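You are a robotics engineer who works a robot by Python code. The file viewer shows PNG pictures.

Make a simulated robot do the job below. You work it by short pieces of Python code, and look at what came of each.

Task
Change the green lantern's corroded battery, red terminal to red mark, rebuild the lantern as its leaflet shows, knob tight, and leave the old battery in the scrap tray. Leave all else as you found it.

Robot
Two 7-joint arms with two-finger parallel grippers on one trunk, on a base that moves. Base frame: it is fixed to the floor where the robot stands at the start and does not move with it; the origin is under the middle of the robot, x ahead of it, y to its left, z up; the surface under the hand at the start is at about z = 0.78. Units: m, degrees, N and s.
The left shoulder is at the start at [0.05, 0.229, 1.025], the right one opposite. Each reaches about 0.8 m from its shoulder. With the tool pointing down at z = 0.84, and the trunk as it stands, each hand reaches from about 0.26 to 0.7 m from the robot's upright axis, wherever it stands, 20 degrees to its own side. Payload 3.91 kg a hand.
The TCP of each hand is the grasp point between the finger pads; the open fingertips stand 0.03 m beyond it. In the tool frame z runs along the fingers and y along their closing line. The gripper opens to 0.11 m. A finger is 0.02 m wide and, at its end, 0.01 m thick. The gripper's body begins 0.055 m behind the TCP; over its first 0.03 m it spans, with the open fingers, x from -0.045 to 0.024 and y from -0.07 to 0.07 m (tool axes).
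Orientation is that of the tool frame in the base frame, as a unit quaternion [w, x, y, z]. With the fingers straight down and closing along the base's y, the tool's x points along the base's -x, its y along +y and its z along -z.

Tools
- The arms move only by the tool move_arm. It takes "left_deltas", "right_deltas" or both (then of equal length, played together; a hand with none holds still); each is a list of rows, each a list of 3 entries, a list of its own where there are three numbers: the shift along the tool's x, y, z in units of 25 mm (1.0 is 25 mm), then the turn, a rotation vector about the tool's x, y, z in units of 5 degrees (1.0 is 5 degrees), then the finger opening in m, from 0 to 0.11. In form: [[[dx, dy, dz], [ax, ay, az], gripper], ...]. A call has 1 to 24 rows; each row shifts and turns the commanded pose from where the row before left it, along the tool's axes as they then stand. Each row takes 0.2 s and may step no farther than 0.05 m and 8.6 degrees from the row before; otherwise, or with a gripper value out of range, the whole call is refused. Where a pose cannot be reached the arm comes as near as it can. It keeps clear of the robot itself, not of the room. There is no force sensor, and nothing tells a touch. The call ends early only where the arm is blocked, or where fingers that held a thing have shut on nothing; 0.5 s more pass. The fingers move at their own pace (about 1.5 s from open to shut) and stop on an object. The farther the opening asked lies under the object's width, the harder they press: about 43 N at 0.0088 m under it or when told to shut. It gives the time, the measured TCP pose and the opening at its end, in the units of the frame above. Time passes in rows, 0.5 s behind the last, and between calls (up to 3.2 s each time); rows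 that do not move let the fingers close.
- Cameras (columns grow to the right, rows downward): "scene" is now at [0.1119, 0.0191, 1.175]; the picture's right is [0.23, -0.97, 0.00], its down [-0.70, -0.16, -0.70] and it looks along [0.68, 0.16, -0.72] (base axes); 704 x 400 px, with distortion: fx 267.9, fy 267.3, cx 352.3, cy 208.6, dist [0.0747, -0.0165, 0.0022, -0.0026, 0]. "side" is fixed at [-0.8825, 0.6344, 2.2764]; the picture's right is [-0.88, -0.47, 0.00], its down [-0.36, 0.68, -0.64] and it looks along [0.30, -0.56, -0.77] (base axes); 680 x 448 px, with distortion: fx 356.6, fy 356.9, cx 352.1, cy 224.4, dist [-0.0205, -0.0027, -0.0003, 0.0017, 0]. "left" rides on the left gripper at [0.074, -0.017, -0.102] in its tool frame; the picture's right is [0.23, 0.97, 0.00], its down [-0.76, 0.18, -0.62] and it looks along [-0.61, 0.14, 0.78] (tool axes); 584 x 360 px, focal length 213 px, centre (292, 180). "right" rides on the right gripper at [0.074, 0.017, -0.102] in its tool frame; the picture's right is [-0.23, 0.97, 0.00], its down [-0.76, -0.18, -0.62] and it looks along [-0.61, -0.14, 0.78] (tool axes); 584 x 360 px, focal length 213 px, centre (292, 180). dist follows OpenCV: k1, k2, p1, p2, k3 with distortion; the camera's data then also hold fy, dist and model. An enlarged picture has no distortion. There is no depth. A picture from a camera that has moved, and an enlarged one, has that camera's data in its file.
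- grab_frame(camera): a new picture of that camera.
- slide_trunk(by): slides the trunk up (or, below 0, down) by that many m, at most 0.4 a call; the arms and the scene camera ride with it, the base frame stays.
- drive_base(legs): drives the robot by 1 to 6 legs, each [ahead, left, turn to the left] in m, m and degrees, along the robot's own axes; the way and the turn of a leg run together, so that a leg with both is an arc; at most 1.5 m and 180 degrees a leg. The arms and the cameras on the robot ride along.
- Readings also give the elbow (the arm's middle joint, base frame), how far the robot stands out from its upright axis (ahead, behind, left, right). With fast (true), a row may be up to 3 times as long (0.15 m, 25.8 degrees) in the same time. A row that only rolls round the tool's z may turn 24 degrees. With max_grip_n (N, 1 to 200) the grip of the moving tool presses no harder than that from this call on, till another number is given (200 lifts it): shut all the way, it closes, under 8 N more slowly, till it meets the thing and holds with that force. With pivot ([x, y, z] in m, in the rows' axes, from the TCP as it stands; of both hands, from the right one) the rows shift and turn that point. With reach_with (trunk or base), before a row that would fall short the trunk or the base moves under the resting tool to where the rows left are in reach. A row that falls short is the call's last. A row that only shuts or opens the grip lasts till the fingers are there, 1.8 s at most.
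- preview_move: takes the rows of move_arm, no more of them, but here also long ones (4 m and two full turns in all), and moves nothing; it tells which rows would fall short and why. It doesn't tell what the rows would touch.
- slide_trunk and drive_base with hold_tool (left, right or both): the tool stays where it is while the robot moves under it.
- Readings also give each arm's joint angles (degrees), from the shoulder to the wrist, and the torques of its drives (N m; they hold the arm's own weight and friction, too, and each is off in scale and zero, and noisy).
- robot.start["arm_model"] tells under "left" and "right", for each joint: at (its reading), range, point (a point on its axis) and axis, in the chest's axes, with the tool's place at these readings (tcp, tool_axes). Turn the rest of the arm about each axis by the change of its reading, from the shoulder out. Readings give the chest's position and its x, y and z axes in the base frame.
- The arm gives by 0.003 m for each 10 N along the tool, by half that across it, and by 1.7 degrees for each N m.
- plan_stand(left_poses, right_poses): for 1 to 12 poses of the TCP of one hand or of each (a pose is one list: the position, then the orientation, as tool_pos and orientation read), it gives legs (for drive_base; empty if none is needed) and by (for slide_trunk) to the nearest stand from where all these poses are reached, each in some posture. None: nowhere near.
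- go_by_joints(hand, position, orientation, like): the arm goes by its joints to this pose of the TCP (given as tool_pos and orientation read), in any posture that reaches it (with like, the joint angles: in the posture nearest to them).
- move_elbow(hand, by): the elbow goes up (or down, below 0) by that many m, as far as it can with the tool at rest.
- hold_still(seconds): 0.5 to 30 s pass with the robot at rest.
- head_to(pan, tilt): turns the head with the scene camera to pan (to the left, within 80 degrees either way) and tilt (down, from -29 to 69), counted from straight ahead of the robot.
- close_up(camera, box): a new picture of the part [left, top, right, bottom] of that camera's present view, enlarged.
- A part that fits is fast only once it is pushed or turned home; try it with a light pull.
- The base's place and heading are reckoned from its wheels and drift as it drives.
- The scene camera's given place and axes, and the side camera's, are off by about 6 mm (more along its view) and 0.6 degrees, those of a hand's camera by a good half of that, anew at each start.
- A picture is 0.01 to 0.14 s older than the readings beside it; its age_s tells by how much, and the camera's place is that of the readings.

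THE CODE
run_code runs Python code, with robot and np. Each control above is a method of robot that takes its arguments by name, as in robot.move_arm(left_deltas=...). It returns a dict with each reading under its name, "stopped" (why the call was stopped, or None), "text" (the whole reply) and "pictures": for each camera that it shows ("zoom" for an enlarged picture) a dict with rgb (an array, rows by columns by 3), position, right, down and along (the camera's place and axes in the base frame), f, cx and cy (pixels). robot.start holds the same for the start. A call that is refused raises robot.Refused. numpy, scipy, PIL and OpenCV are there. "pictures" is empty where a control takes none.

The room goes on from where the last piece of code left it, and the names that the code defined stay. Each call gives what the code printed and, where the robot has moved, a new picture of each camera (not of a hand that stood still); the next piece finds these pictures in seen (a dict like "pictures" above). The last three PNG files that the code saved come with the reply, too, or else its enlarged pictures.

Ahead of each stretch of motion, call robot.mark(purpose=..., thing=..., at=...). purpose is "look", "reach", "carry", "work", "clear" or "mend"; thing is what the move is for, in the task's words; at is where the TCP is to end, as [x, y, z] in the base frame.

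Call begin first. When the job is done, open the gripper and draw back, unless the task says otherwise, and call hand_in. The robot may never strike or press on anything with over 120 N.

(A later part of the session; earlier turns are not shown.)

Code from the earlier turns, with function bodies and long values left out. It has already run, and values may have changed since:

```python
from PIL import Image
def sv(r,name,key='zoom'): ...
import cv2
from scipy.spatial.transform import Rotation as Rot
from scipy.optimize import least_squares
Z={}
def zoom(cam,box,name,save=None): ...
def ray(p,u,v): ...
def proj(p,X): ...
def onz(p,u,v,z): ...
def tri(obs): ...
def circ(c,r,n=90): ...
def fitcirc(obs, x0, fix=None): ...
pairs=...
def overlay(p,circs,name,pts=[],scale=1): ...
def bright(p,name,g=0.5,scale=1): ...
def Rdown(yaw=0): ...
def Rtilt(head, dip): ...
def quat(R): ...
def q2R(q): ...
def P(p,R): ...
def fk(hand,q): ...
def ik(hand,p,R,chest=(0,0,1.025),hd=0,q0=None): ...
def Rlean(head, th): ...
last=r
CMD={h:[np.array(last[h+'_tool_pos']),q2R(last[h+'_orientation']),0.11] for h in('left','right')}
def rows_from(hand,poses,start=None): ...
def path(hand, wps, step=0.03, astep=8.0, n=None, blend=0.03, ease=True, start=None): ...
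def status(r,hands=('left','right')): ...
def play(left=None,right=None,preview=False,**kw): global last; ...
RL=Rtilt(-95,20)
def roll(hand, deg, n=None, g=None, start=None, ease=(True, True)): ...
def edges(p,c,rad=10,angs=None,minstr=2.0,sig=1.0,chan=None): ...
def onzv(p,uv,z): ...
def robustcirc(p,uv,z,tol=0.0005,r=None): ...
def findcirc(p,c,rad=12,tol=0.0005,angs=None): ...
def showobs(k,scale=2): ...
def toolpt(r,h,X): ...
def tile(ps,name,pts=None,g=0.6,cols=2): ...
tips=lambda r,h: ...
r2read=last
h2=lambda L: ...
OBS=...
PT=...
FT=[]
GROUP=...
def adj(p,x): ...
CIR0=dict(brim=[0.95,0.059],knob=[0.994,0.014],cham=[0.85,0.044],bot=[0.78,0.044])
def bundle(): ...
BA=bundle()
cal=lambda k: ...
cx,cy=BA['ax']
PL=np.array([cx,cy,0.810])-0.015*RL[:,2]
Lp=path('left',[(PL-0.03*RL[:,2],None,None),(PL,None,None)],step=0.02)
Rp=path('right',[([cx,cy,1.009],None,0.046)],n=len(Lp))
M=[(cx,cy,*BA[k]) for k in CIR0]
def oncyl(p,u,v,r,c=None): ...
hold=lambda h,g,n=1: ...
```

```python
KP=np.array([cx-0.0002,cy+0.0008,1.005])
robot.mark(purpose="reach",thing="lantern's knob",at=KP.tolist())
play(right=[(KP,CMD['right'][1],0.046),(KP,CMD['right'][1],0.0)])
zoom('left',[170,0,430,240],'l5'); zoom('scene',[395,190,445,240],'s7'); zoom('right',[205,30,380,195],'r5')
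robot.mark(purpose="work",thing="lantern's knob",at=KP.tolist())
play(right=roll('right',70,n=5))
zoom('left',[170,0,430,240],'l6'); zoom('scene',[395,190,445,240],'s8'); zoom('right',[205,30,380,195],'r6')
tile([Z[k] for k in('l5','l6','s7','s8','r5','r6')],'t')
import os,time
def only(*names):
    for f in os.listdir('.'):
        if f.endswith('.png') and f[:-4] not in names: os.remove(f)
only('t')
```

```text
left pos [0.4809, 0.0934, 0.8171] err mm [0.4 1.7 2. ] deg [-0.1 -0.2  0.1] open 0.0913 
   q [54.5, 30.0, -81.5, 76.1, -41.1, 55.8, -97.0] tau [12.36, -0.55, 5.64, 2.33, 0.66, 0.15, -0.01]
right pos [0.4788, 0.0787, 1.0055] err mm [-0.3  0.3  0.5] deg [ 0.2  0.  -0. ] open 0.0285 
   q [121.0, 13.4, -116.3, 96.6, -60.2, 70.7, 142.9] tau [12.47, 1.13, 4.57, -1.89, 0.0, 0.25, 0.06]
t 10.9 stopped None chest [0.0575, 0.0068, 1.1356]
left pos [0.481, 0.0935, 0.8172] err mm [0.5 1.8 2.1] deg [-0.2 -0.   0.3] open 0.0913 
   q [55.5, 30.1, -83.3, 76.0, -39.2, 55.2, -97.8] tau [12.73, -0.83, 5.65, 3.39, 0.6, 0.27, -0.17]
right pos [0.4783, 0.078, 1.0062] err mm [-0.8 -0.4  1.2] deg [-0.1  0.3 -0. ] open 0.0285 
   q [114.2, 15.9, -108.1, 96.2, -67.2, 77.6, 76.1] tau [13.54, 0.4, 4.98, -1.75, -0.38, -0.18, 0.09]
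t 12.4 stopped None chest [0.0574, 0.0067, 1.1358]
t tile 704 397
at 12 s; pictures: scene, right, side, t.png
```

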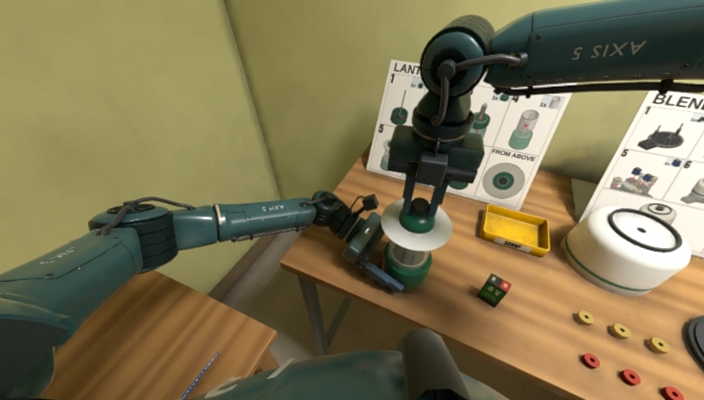

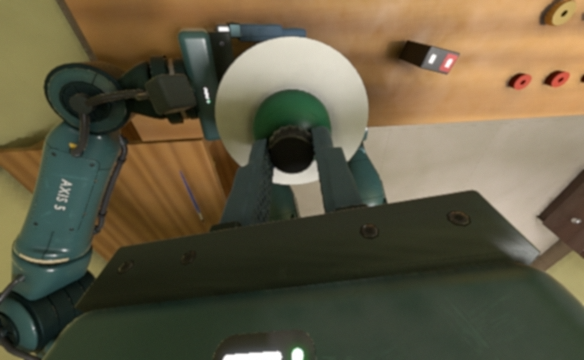

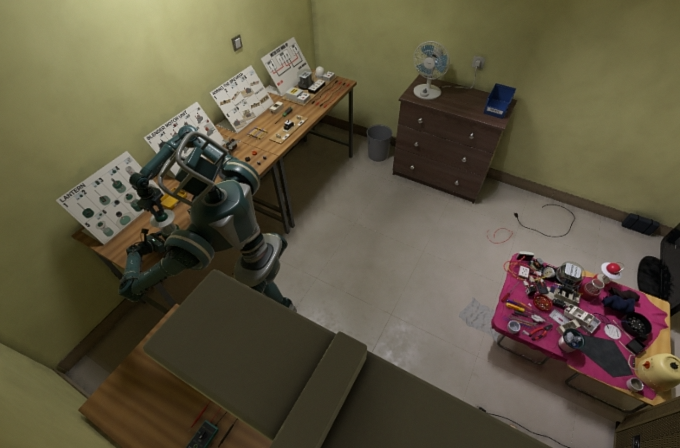

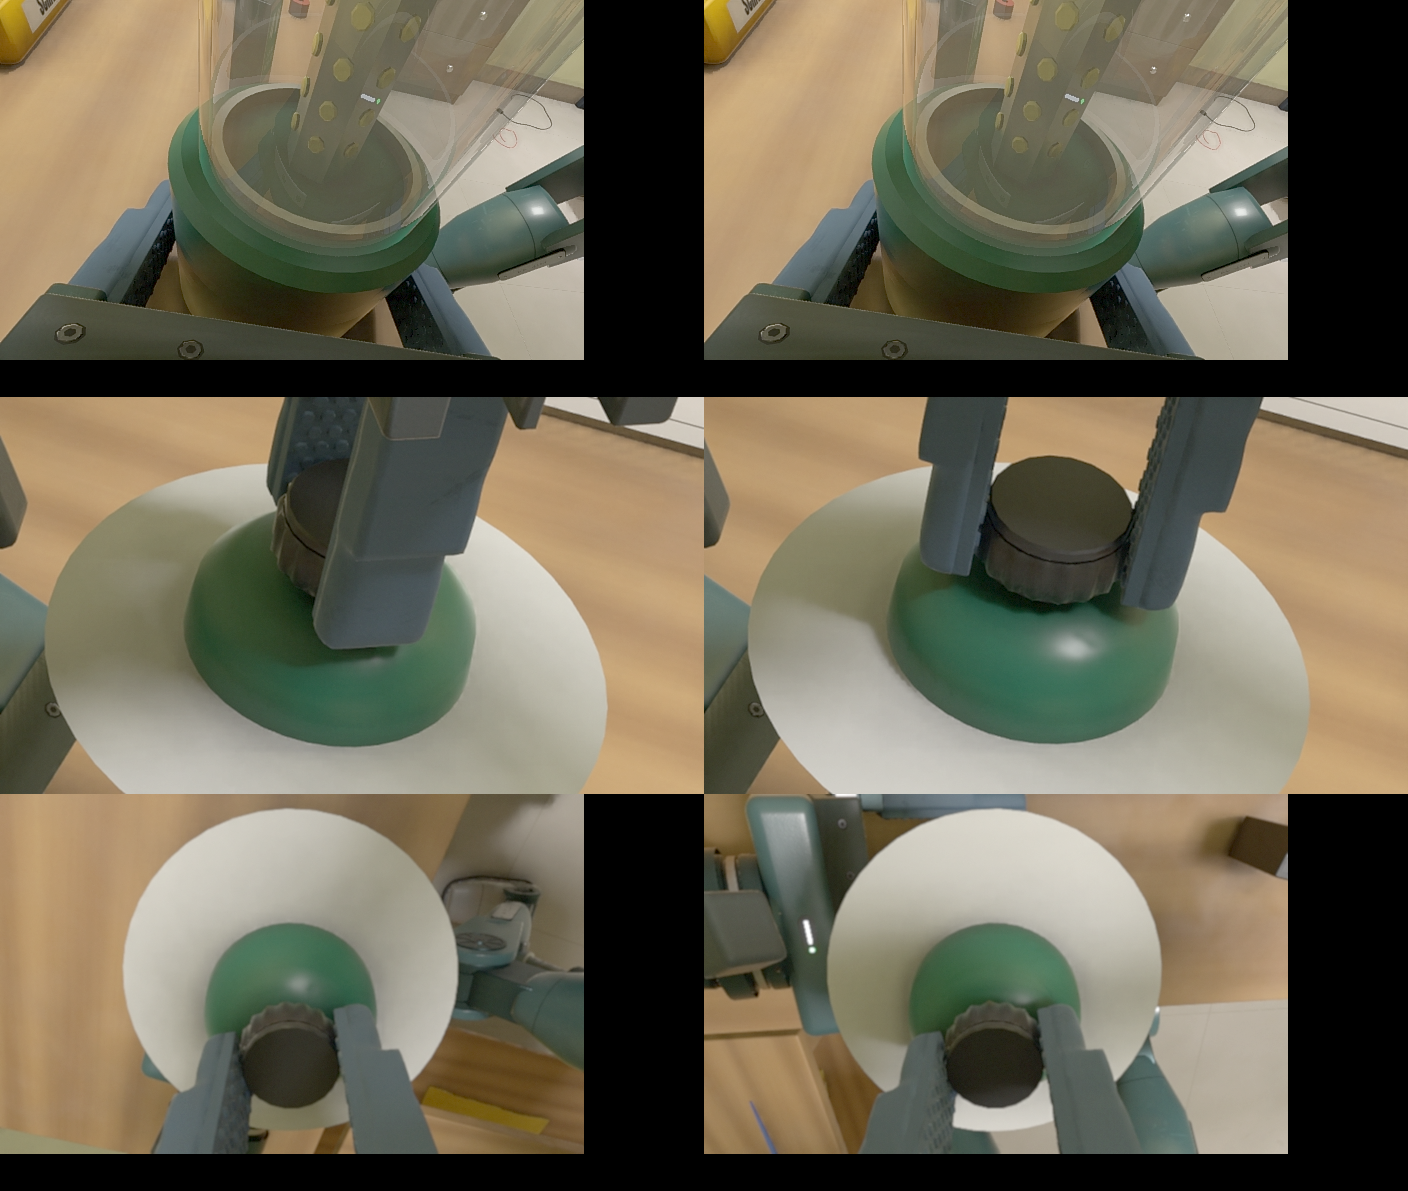

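```python
def screw(deg,dz,g=None,start=None):
    # roll rows, with the rise put in the first and last (slow) rows
    p,R,g0=start or CMD['right']; g=g0 if g is None else g; s=np.sign(deg); rz=lambda R,a:R@Rot.from_euler('z',-a,degrees=True).as_matrix()
    A=[(p+[0,0,dz/2],rz(R,8*s),g)]; A+=roll('right',deg-16*s,start=A[-1],ease=(False,False)); A.append((p+[0,0,dz],rz(R,deg),g)); return A
play(right=screw(235,0.002))
zoom('scene',[395,190,445,240],'s9'); zoom('right',[205,30,380,195],'r7')
def fitz(p,c,rad=10,tol=0.0003,angs=None):
    # circle of known radius c[3]: centre in 3D
    cc,rr,e=findcirc(p,c,rad,tol,angs); o=np.array(p['position']); return o+(np.array([*cc,c[2]])-o)*c[3]/rr,len(e)
for k in('r4','r5','r6','r7'): print(k,fitz(cal(k),[cx,cy,0.9453,0.0593]),fitz(cal(k),[cx,cy,0.9895,0.0137]))
for k in('s7','s8','s9'): print(k,findcirc(cal(k),[cx,cy,0.9453,0.0589],10,0.0003)[:2],findcirc(cal(k),[cx,cy,0.9895,0.014],10,0.0002)[:2])
tile([Z[k] for k in('s8','s9','r6','r7')],'t'); only('t')
```

```text
left pos [0.4808, 0.0936, 0.8172] err mm [0.3 1.9 2.1] deg [-0.  -0.2  0.1] open 0.0913 
   q [55.7, 30.2, -83.4, 76.3, -39.4, 55.1, -97.9] tau [12.24, -0.79, 5.88, 1.73, 0.68, -0.07, 0.14]
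right pos [0.4793, 0.0781, 1.0064] err mm [ 0.2 -0.3 -0.6] deg [ 0.1 -0.1 -0. ] open 0.0285 
   q [99.3, 18.3, -89.9, 96.5, -80.9, 91.9, -154.6] tau [13.71, 0.13, 6.16, -0.09, 0.52, 0.4, 0.05]
t 15.1 stopped None chest [0.0576, 0.0069, 1.1356]
r4 (array([0.479 , 0.0779, 0.9454]), 47) (array([0.4789, 0.0779, 0.9892]), 46)
r5 (array([0.4788, 0.078 , 0.9448]), 50) (array([0.4785, 0.0781, 0.9885]), 45)
r6 (array([0.4791, 0.0779, 0.9439]), 50) (array([0.4789, 0.0779, 0.9873]), 49)
r7 (array([0.4791, 0.0774, 0.9446]), 49) (array([0.4785, 0.0775, 0.9899]), 40)
s7 (array([0.4801, 0.0783]), np.float64(0.058853970480945185)) (array([0.4767, 0.0796]), np.float64(0.01282376332196064))
s8 (array([0.4809, 0.0786]), np.float64(0.05888222386942304)) (array([0.4812, 0.0789]), np.float64(0.013579275724911303))
s9 (array([0.4801, 0.0783]), np.float64(0.05891903593329766)) (array([0.4794, 0.0791]), np.float64(0.01538875329114759))
t tile 704 397
at 15 s; pictures: scene, right, side, t.png
```

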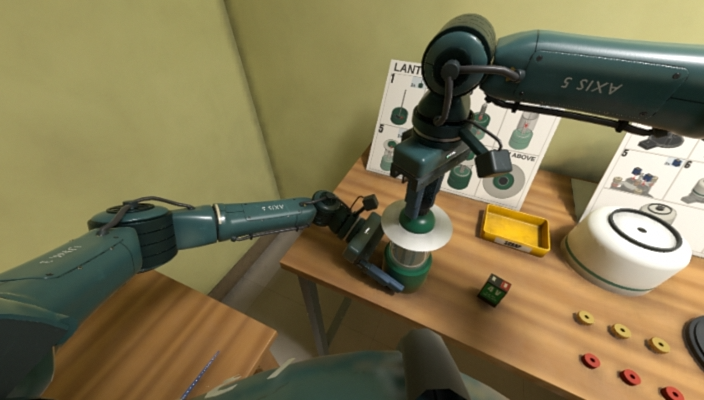

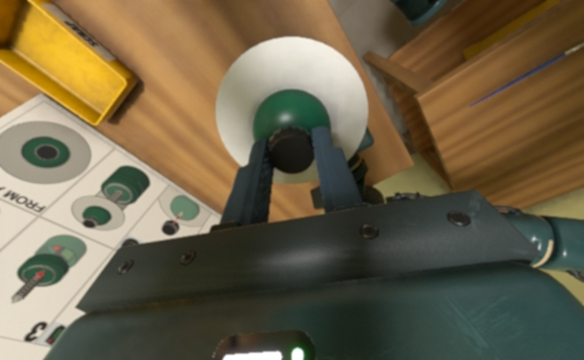

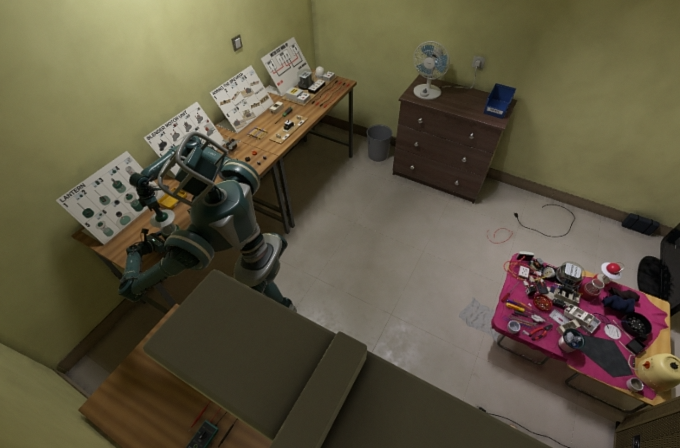

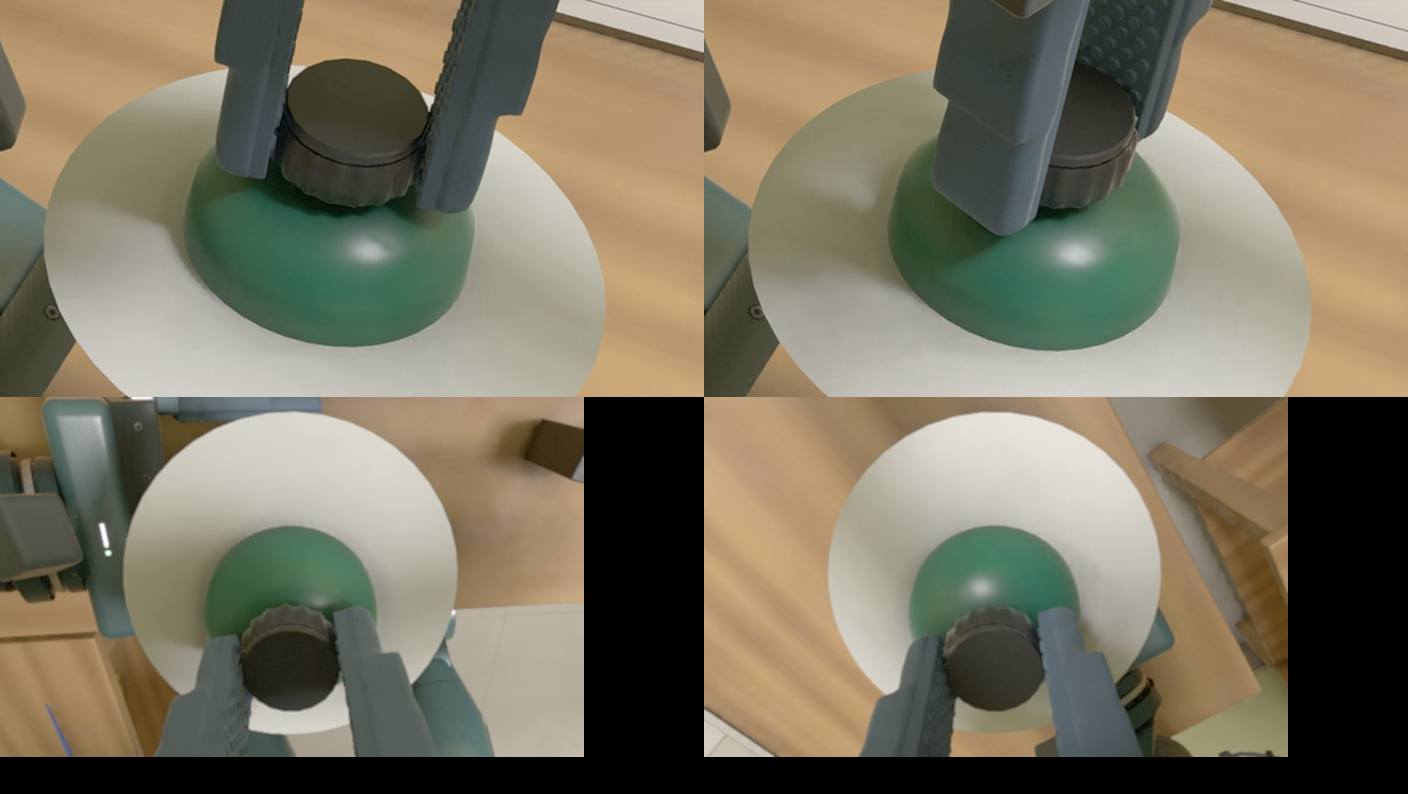

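```python
up=lambda h,dz,g=None,n=1:path(h,[(CMD[h][0]+[0,0,dz],None,g)],n=n)
play(right=up('right',0.003))
zoom('scene',[395,190,445,240],'s10'); zoom('right',[205,30,380,195],'r8')
for k in('r7','r8'): print(k,cal(k)['position'],fitz(cal(k),[cx,cy,0.9453,0.0593]),fitz(cal(k),[cx,cy,0.9895,0.0137]))
tile([Z[k] for k in('s9','s10','r7','r8')],'t'); only('t')
```

```text
left pos [0.481, 0.0923, 0.8183] err mm [0.5 0.6 3.2] deg [-0.1 -0.5  0.1] open 0.0913 
   q [55.7, 30.2, -83.3, 76.5, -39.5, 54.9, -97.9] tau [12.15, 0.93, 4.75, 1.24, 0.28, -0.19, 0.16]
right pos [0.4785, 0.0776, 1.0078] err mm [-0.6 -0.8 -2.2] deg [-0.  -0.2 -0. ] open 0.0285 
   q [99.4, 18.4, -89.9, 96.8, -81.0, 92.0, -154.5] tau [16.47, -0.11, 8.28, -0.05, 0.49, 0.26, 0.04]
t 15.5 stopped None chest [0.0577, 0.0067, 1.1356]
r7 [0.4342 0.0218 1.1038] (array([0.4791, 0.0774, 0.9446]), 49) (array([0.4785, 0.0775, 0.9899]), 40)
r8 [0.4334 0.0227 1.1042] (array([0.4782, 0.0781, 0.945 ]), 50) (array([0.4755, 0.0753, 0.995 ]), 47)
t tile 704 397
at 15 s; pictures: scene, side, t.png
```

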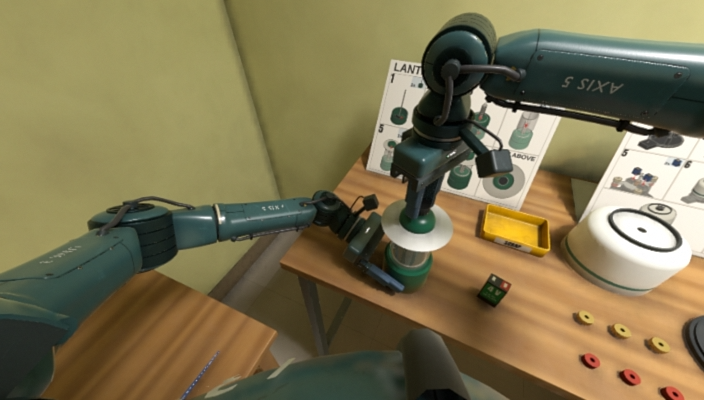

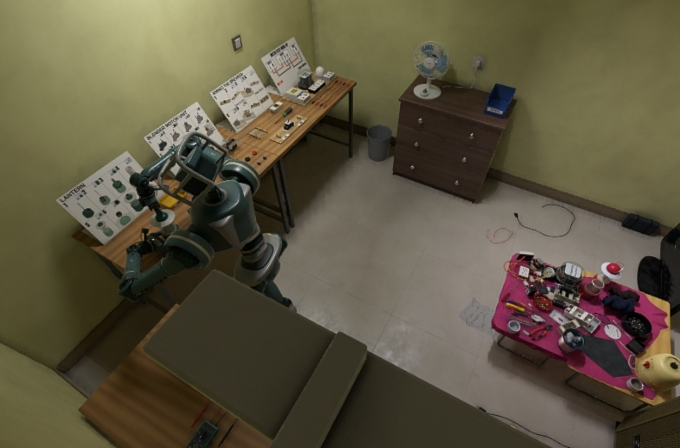

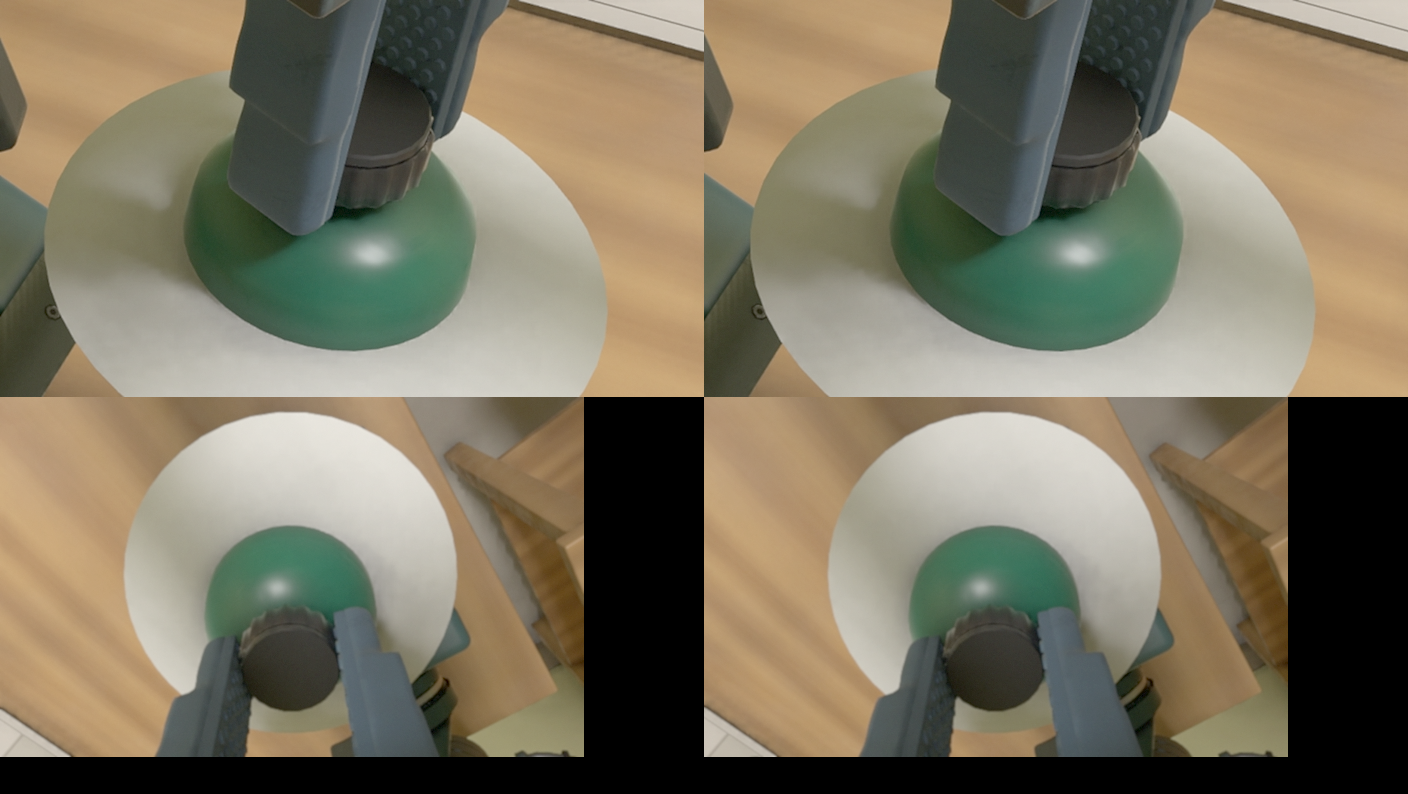

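```python
def incam(p,X): return np.stack([p['right'],p['down'],p['along']])@(np.array(X)-p['position'])
for k in('r5','r6','r7','r8'):
    X,n=fitz(cal(k),[cx,cy,0.9453,0.0593],angs=np.arange(0,360,2)); print(k,incam(cal(k),X)*1000,n,np.linalg.norm(incam(cal(k),X))*1000)
im=np.hstack([cv2.resize((255*(Z[k]['rgb'][190:330,220:365]/255.)**0.5).astype(np.uint8),None,fx=3,fy=3,interpolation=cv2.INTER_CUBIC) for k in('r5','r6','r7')]); Image.fromarray(im).save('t.png')
```

```text
r5 [ -0.2832 -42.2229 168.2914] 148 173.507497358908
r6 [ -0.3201 -42.1533 168.25  ] 147 173.4504811545364
r7 [ -0.3264 -42.6833 169.1396] 151 174.4424996906292
r8 [ -0.3593 -42.7209 169.176 ] 147 174.48698856423115
at 15 s; pictures: t.png
```

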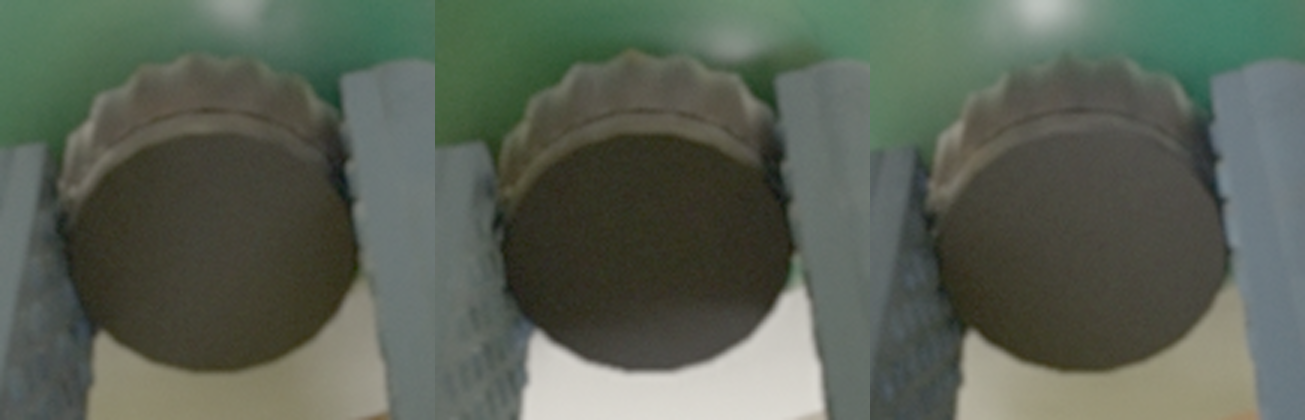

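```python
def brimdist(name):
    zoom('right',[205,30,380,195],name); X,n=fitz(cal(name),[cx,cy,0.9453,0.0593],angs=np.arange(0,360,2)); d=np.linalg.norm(incam(cal(name),X))*1000; print(name,'brim',X,n,'knob rise mm',round((d-173.4)/0.9,2))
robot.mark(purpose="work",thing="lantern's knob",at=(KP+[0,0,0.004]).tolist())
R_=CMD['right'][1]; A=[(KP+[0,0,0.001],R_,0.0),(KP+[0,0,0.001],R_,0.042)]; A+=roll('right',-320,start=A[-1]); A.append((A[-1][0],A[-1][1],0.0))
r=play(right=A); brimdist('r9')
if not r['stopped']:
    play(right=screw(320,0.0035)); brimdist('r10')
zoom('scene',[395,190,445,240],'s11'); tile([Z[k] for k in('s10','s11','r9','r10')],'t'); only('t')
```

```text
left pos [0.4812, 0.0925, 0.8162] err mm [0.7 0.8 1.1] deg [-0.1 -0.4  0.4] open 0.0913 
   q [55.7, 30.2, -83.3, 76.3, -39.4, 55.1, -97.9] tau [12.26, -0.22, 5.51, 2.37, 0.66, 0.19, 0.1]
right pos [0.4786, 0.0783, 1.0066] err mm [-0.5 -0.1  0.6] deg [ 0.   0.  -0.2] open 0.0282 
   q [122.6, 12.6, -117.9, 96.6, -58.6, 69.5, 157.6] tau [13.02, 1.06, 4.26, -1.3, 0.24, 0.06, 0.05]
t 20.1 stopped None chest [0.0576, 0.0068, 1.1352]
r9 brim [0.479  0.0772 0.9456] 147 knob rise mm 1.27
left pos [0.4809, 0.0922, 0.8164] err mm [0.4 0.5 1.3] deg [ 0.1 -0.5  0.3] open 0.0913 
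   q [55.7, 30.2, -83.4, 76.3, -39.5, 55.0, -97.9] tau [11.68, 0.23, 5.73, 2.04, 0.72, -0.06, 0.02]
right pos [0.479, 0.0786, 1.0077] err mm [-0.1  0.2 -1.8] deg [ 0.1 -0.2  0.1] open 0.0282 
   q [99.3, 18.4, -89.8, 96.7, -81.0, 92.0, -154.5] tau [14.33, 0.68, 7.16, -0.12, 0.18, 0.14, 0.06]
t 23.5 stopped None chest [0.0577, 0.0068, 1.1359]
r10 brim [0.4794 0.0767 0.944 ] 148 knob rise mm 2.25
t tile 704 397
at 23 s; pictures: scene, side, t.png
```

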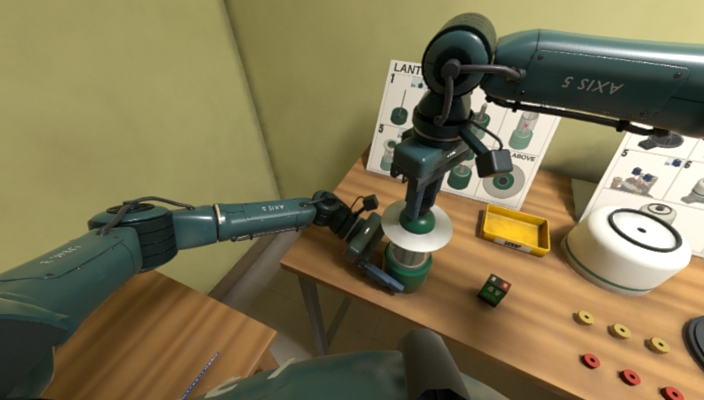

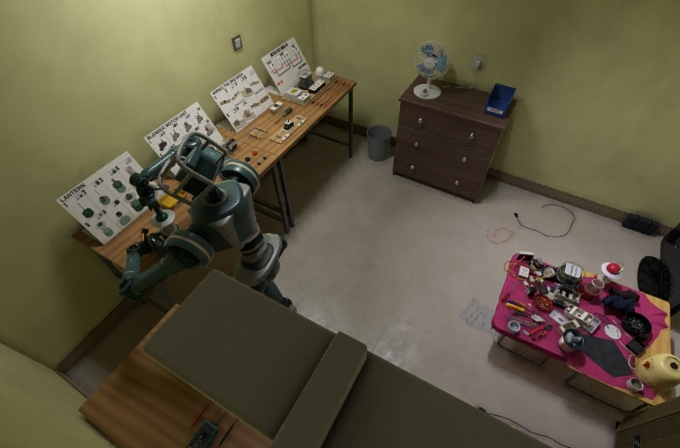

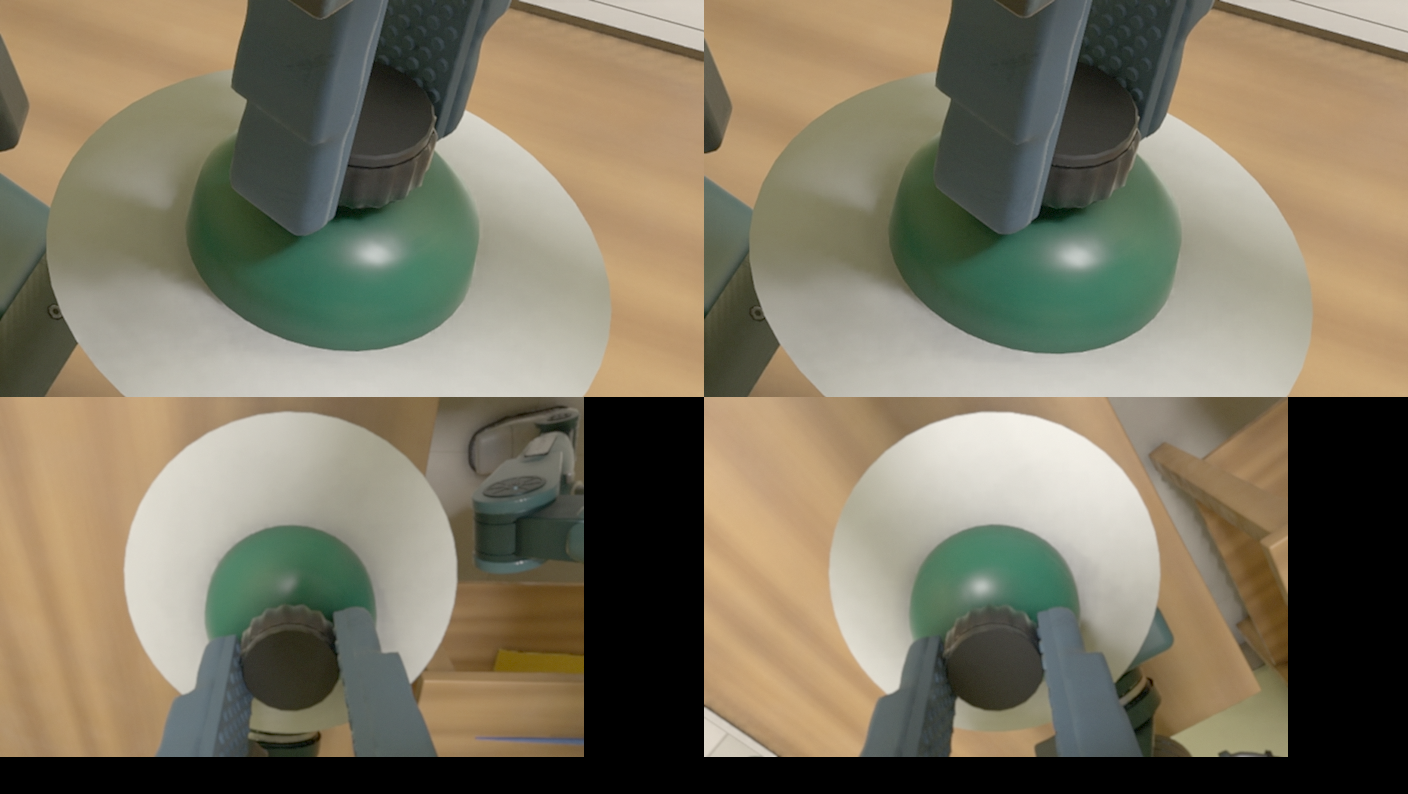

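```python
def stroke(z,tag):
    R_=CMD['right'][1]; A=[(KP+[0,0,z],R_,0.0),(KP+[0,0,z],R_,0.042)]; A+=roll('right',-320,start=A[-1]); A.append((A[-1][0],A[-1][1],0.0))
    r=play(right=A); brimdist('ra'+tag)
    if not r['stopped']:
        play(right=screw(320,0.004)); brimdist('rb'+tag)
    zoom('scene',[395,190,445,240],'s'+tag); tile([Z[k] for k in('s11','s'+tag,'ra'+tag,'rb'+tag)],'t'); only('t')
stroke(0.002,'k3')
```

```text
left pos [0.481, 0.0924, 0.8161] err mm [0.5 0.7 1. ] deg [-0.1 -0.2  0.3] open 0.0913 
   q [55.6, 30.2, -83.3, 76.2, -39.4, 55.1, -97.8] tau [12.76, -0.51, 5.89, 2.67, 0.71, 0.07, -0.07]
right pos [0.4794, 0.0777, 1.0083] err mm [ 0.3 -0.7  1.3] deg [ 0.  -0.2 -0.2] open 0.0282 
   q [122.1, 12.9, -117.1, 96.6, -59.4, 70.2, 157.8] tau [12.49, 1.27, 4.08, -1.76, 0.08, 0.11, 0.0]
t 28.1 stopped None chest [0.0575, 0.0068, 1.1355]
rak3 brim [0.4794 0.0781 0.9448] 150 knob rise mm 2.44
left pos [0.4811, 0.0924, 0.8164] err mm [0.6 0.7 1.3] deg [ 0.1 -0.4  0.1] open 0.0913 
   q [55.8, 30.2, -83.4, 76.4, -39.5, 54.9, -97.7] tau [11.72, -0.32, 5.46, 1.44, 0.57, 0.01, 0.07]
right pos [0.4795, 0.0777, 1.0094] err mm [ 0.4 -0.7 -1.6] deg [ 0.  -0.3  0.1] open 0.0282 
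   q [99.7, 18.3, -89.9, 96.6, -80.7, 92.1, -154.5] tau [15.07, 0.02, 6.88, -0.37, 0.27, 0.28, 0.09]
t 31.6 stopped None chest [0.0577, 0.0068, 1.1353]
rbk3 brim [0.4789 0.0788 0.944 ] 148 knob rise mm 3.48
t tile 704 397
at 32 s; pictures: scene, side, t.png
```

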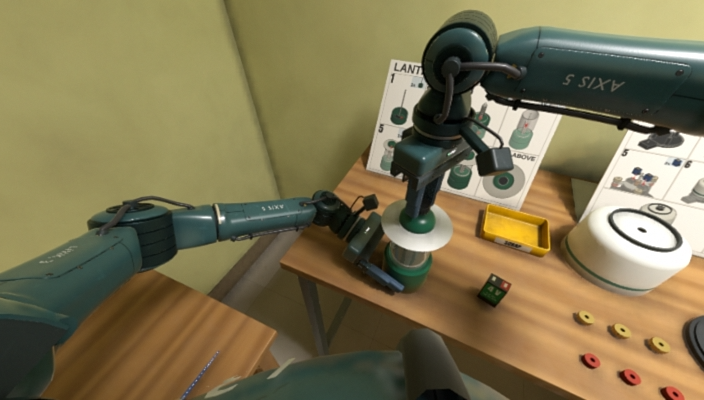

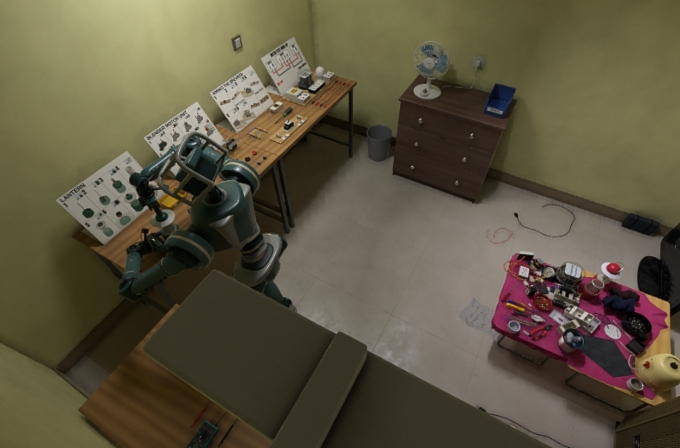

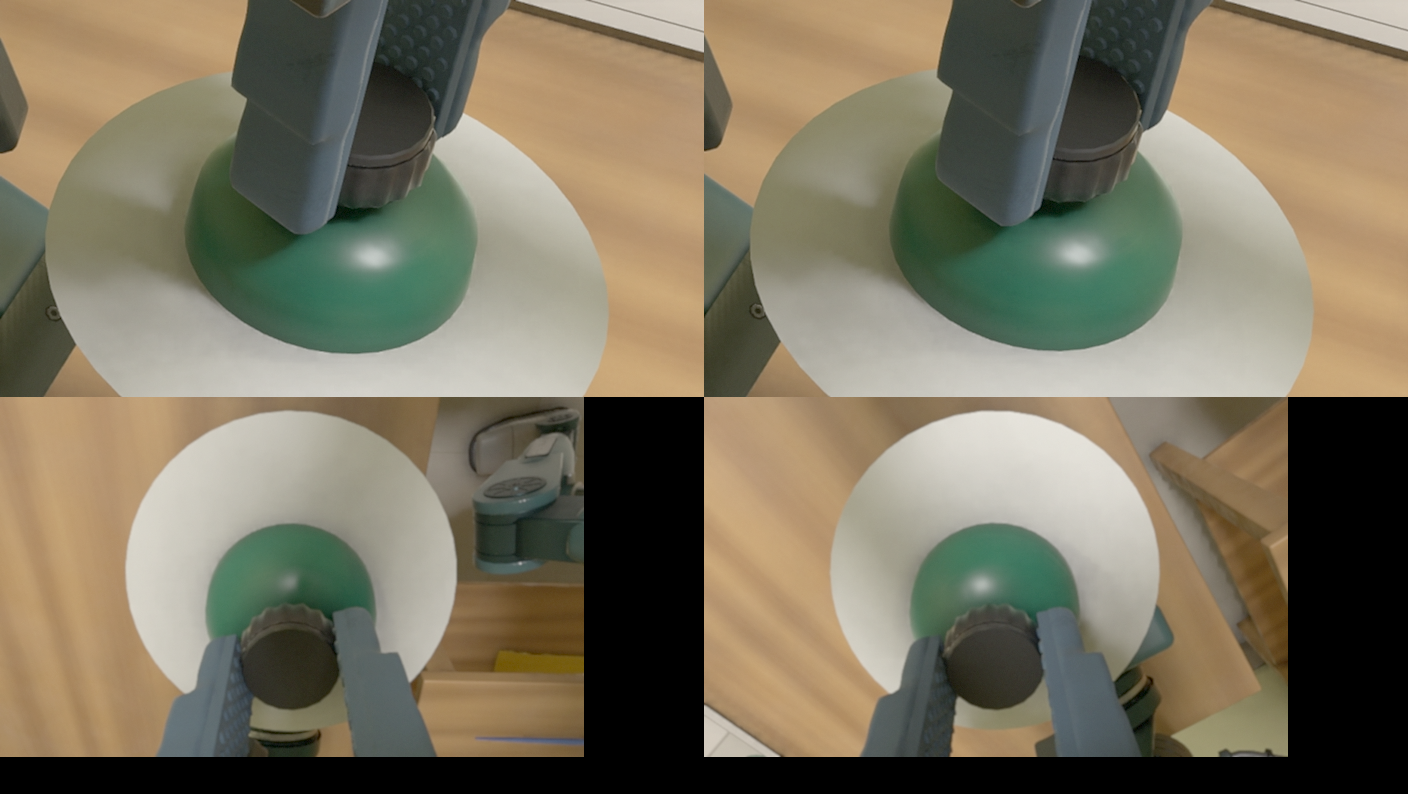

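```python
stroke(0.003,'k4')
```

```text
left pos [0.4811, 0.0925, 0.8161] err mm [0.6 0.8 1. ] deg [-0.1 -0.3  0.2] open 0.0913 
   q [55.6, 30.2, -83.3, 76.2, -39.4, 55.1, -97.8] tau [12.69, -0.51, 5.59, 2.52, 0.64, 0.2, -0.02]
right pos [0.4795, 0.0789, 1.0088] err mm [0.4 0.5 0.8] deg [ 0.  -0.2 -0.5] open 0.0279 
   q [121.9, 13.1, -116.8, 96.5, -59.6, 70.4, 158.3] tau [12.37, 1.38, 4.5, -2.22, 0.14, 0.19, 0.06]
t 36.0 stopped None chest [0.0576, 0.0068, 1.1354]
rak4 brim [0.4785 0.078  0.9446] 151 knob rise mm 2.81
left pos [0.4812, 0.0912, 0.8173] err mm [ 0.7 -0.5  2.2] deg [ 0.1 -0.4  0.1] open 0.0913 
   q [55.7, 30.2, -83.4, 76.4, -39.5, 54.9, -97.8] tau [11.4, 0.75, 5.0, 1.04, 0.36, -0.3, 0.1]
right pos [0.4792, 0.0777, 1.0096] err mm [ 0.1 -0.7 -2.4] deg [-0.  -0.2 -0.3] open 0.0278 
   q [98.7, 18.3, -88.6, 96.6, -81.5, 93.2, -154.0] tau [15.45, 0.0, 7.24, 0.41, 0.53, 0.26, -0.04]
t 39.4 stopped None chest [0.0578, 0.0068, 1.1358]
rbk4 brim [0.4783 0.0769 0.9449] 150 knob rise mm 4.01
t tile 704 397
at 39 s; pictures: scene, side, t.png
```

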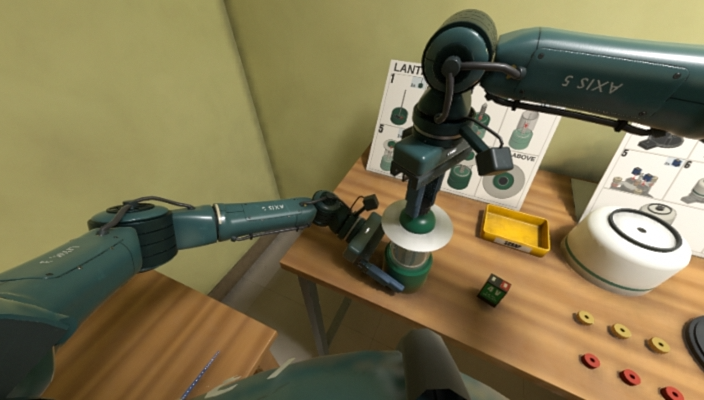

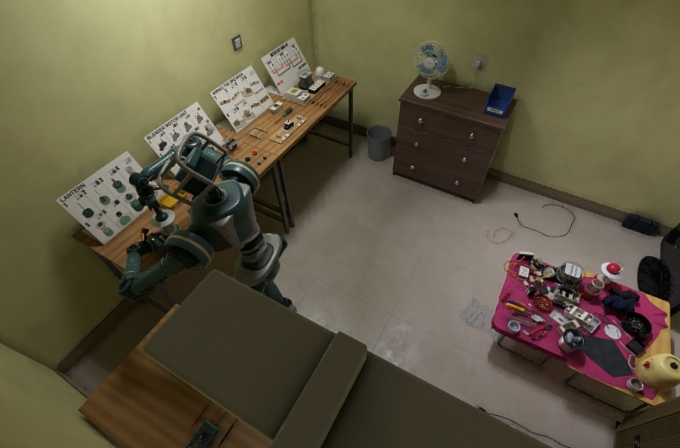

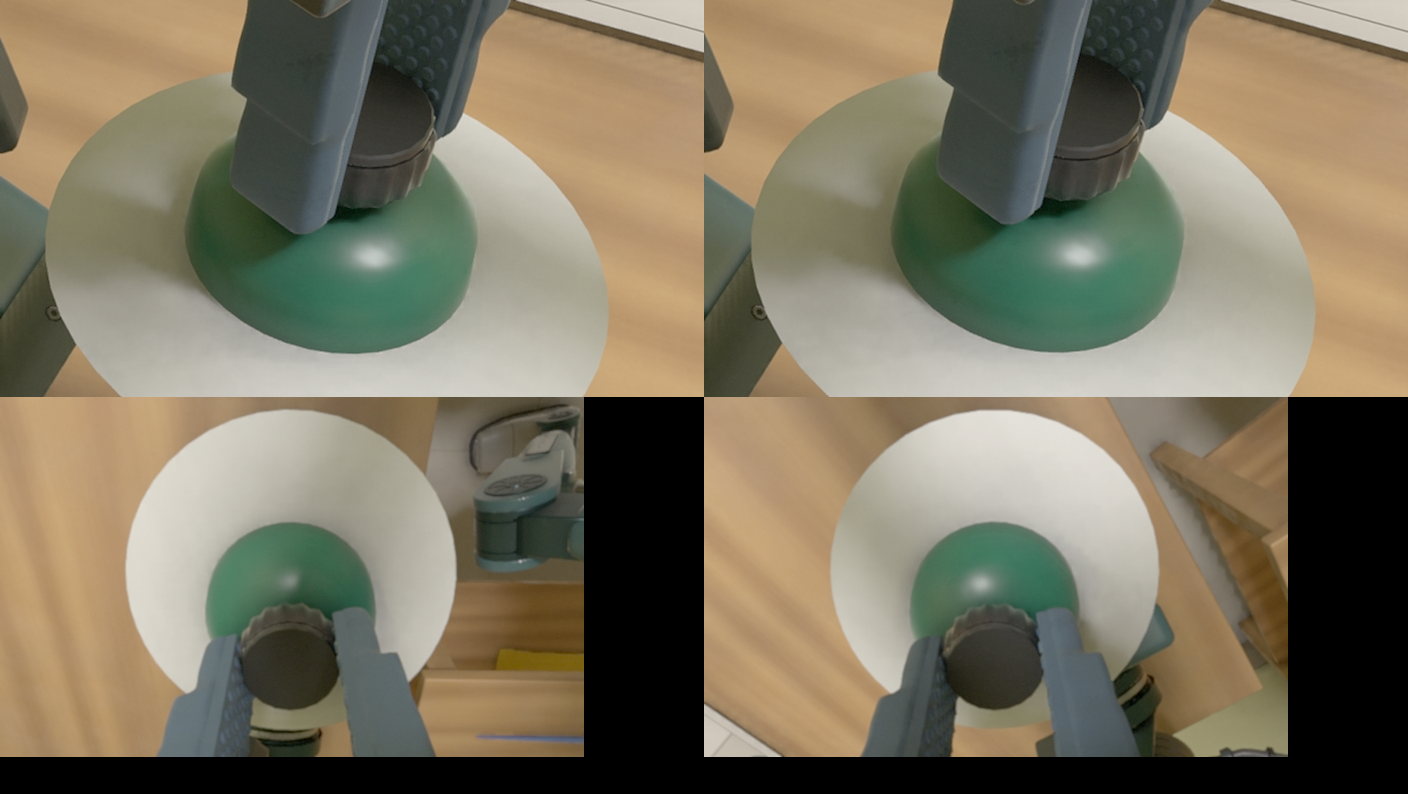

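```python
stroke(0.004,'k5')
```

```text
left pos [0.4811, 0.0939, 0.8172] err mm [0.6 2.2 2.1] deg [-0.1 -0.2  0.1] open 0.0913 
   q [55.6, 30.1, -83.3, 76.2, -39.3, 55.1, -97.8] tau [12.67, -0.27, 5.82, 2.45, 0.62, 0.05, -0.01]
right pos [0.479, 0.079, 1.0098] err mm [-0.1  0.6  0.8] deg [ 0.  -0.2 -0.5] open 0.0273 
   q [121.3, 13.3, -115.9, 96.3, -60.1, 71.4, 158.4] tau [12.3, 1.23, 4.29, -2.19, -0.16, -0.04, 0.08]
t 44.0 stopped None chest [0.0574, 0.0066, 1.1353]
rak5 brim [0.4805 0.0783 0.9453] 148 knob rise mm 4.15
left pos [0.4811, 0.0943, 0.8172] err mm [0.6 2.6 2.1] deg [-0.1 -0.2  0.1] open 0.0913 
   q [55.7, 30.2, -83.3, 76.3, -39.4, 55.2, -97.8] tau [12.84, -0.41, 5.59, 2.44, 0.65, 0.18, 0.1]
right pos [0.48, 0.0789, 1.013] err mm [0.9 0.5 0. ] deg [ 0.2 -0.  -0.3] open 0.0273 
   q [99.5, 18.2, -88.9, 96.0, -80.5, 92.9, -154.6] tau [12.85, 0.91, 5.58, 0.26, 0.06, 0.07, 0.05]
t 47.4 stopped None chest [0.0594, 0.0048, 1.135]
rbk5 brim [0.4796 0.0781 0.9439] 151 knob rise mm 8.4
t tile 704 397
at 47 s; pictures: scene, right, side, t.png
```

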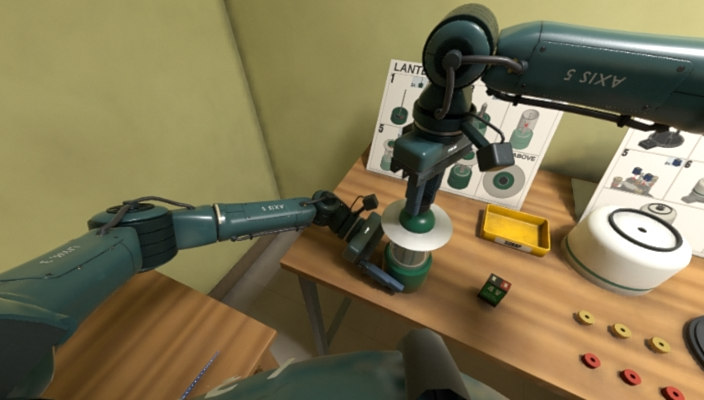

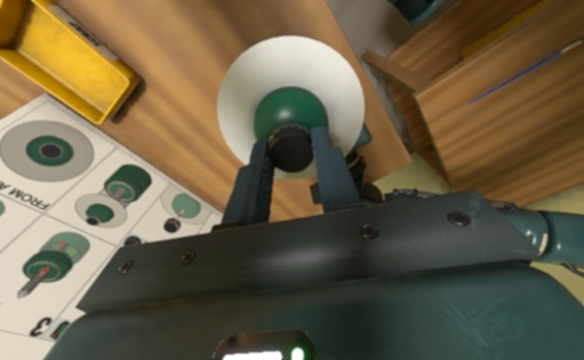

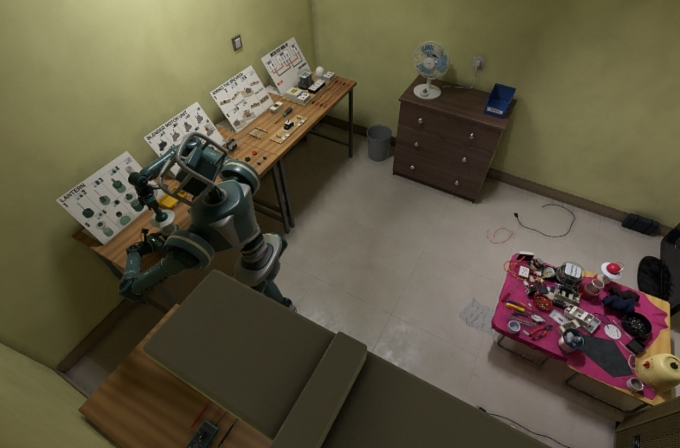

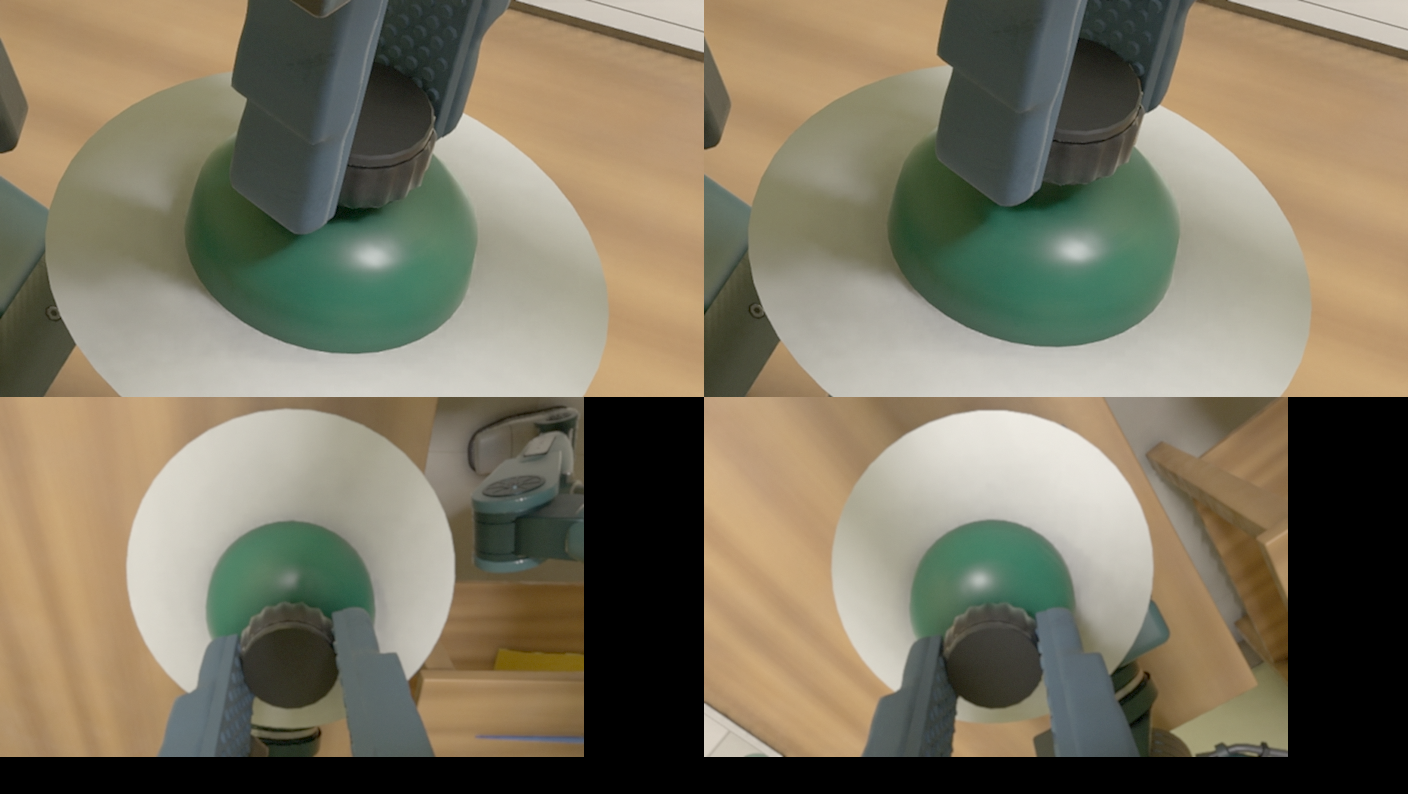

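```python
KS=np.array([0.437,-0.095,0.815])
p0=CMD['right'][0]
Rp=path('right',[(p0+[0,0,0.04],None,None),([KS[0],KS[1],1.03],Rdown(25),None),(KS+[0,0,0.02],Rdown(0),None)],step=0.032,blend=0.022,ease=(True,False))
Rp+=path('right',[(KS,None,None)],start=Rp[-1],n=2,ease=(False,True))
r=play(right=Rp,preview=True)
if 'every row' in r['text']:
    robot.mark(purpose="carry",thing="lantern's knob",at=KS.tolist()); play(right=Rp)
def zat(cam,X,half,name):
    f=robot.grab_frame(camera=cam)['pictures'][cam]; u,v=proj(f,X)[0]; H,W=f['rgb'].shape[:2]; hv=half*H/W
    u=np.clip(u,half,W-half); v=np.clip(v,hv,H-hv); zoom(cam,[u-half,v-hv,u+half,v+hv],name); return cal(name) if cam!='side' else Z[name]
tile([zat('scene',KS-[0,0,0.025],45,'sa'),zat('scene',[cx,cy,0.97],45,'sstud'),zat('right',KS-[0,0,0.025],70,'ra'),zat('left',KS-[0,0,0.025],50,'la')],'t'); only('t')
```

```text
16 rows: every row is in reach
left pos [0.4811, 0.0942, 0.8172] err mm [0.6 2.5 2.1] deg [-0.2 -0.1  0.1] open 0.0913 
   q [55.7, 30.2, -83.3, 76.2, -39.4, 55.1, -97.7] tau [12.66, -0.84, 5.92, 2.09, 0.7, 0.06, -0.04]
right pos [0.4354, -0.0936, 0.8166] err mm [-1.6  1.4  1.6] deg [-0.1  0.2 -0.1] open 0.0273 
   q [80.1, 49.3, -105.3, 122.4, -108.1, 74.8, -91.3] tau [9.67, 1.27, 4.26, 2.83, -0.06, -0.07, 0.06]
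t 51.0 stopped None chest [0.0594, 0.0048, 1.1351]
t tile 704 397
at 51 s; pictures: scene, right, side, t.png
```

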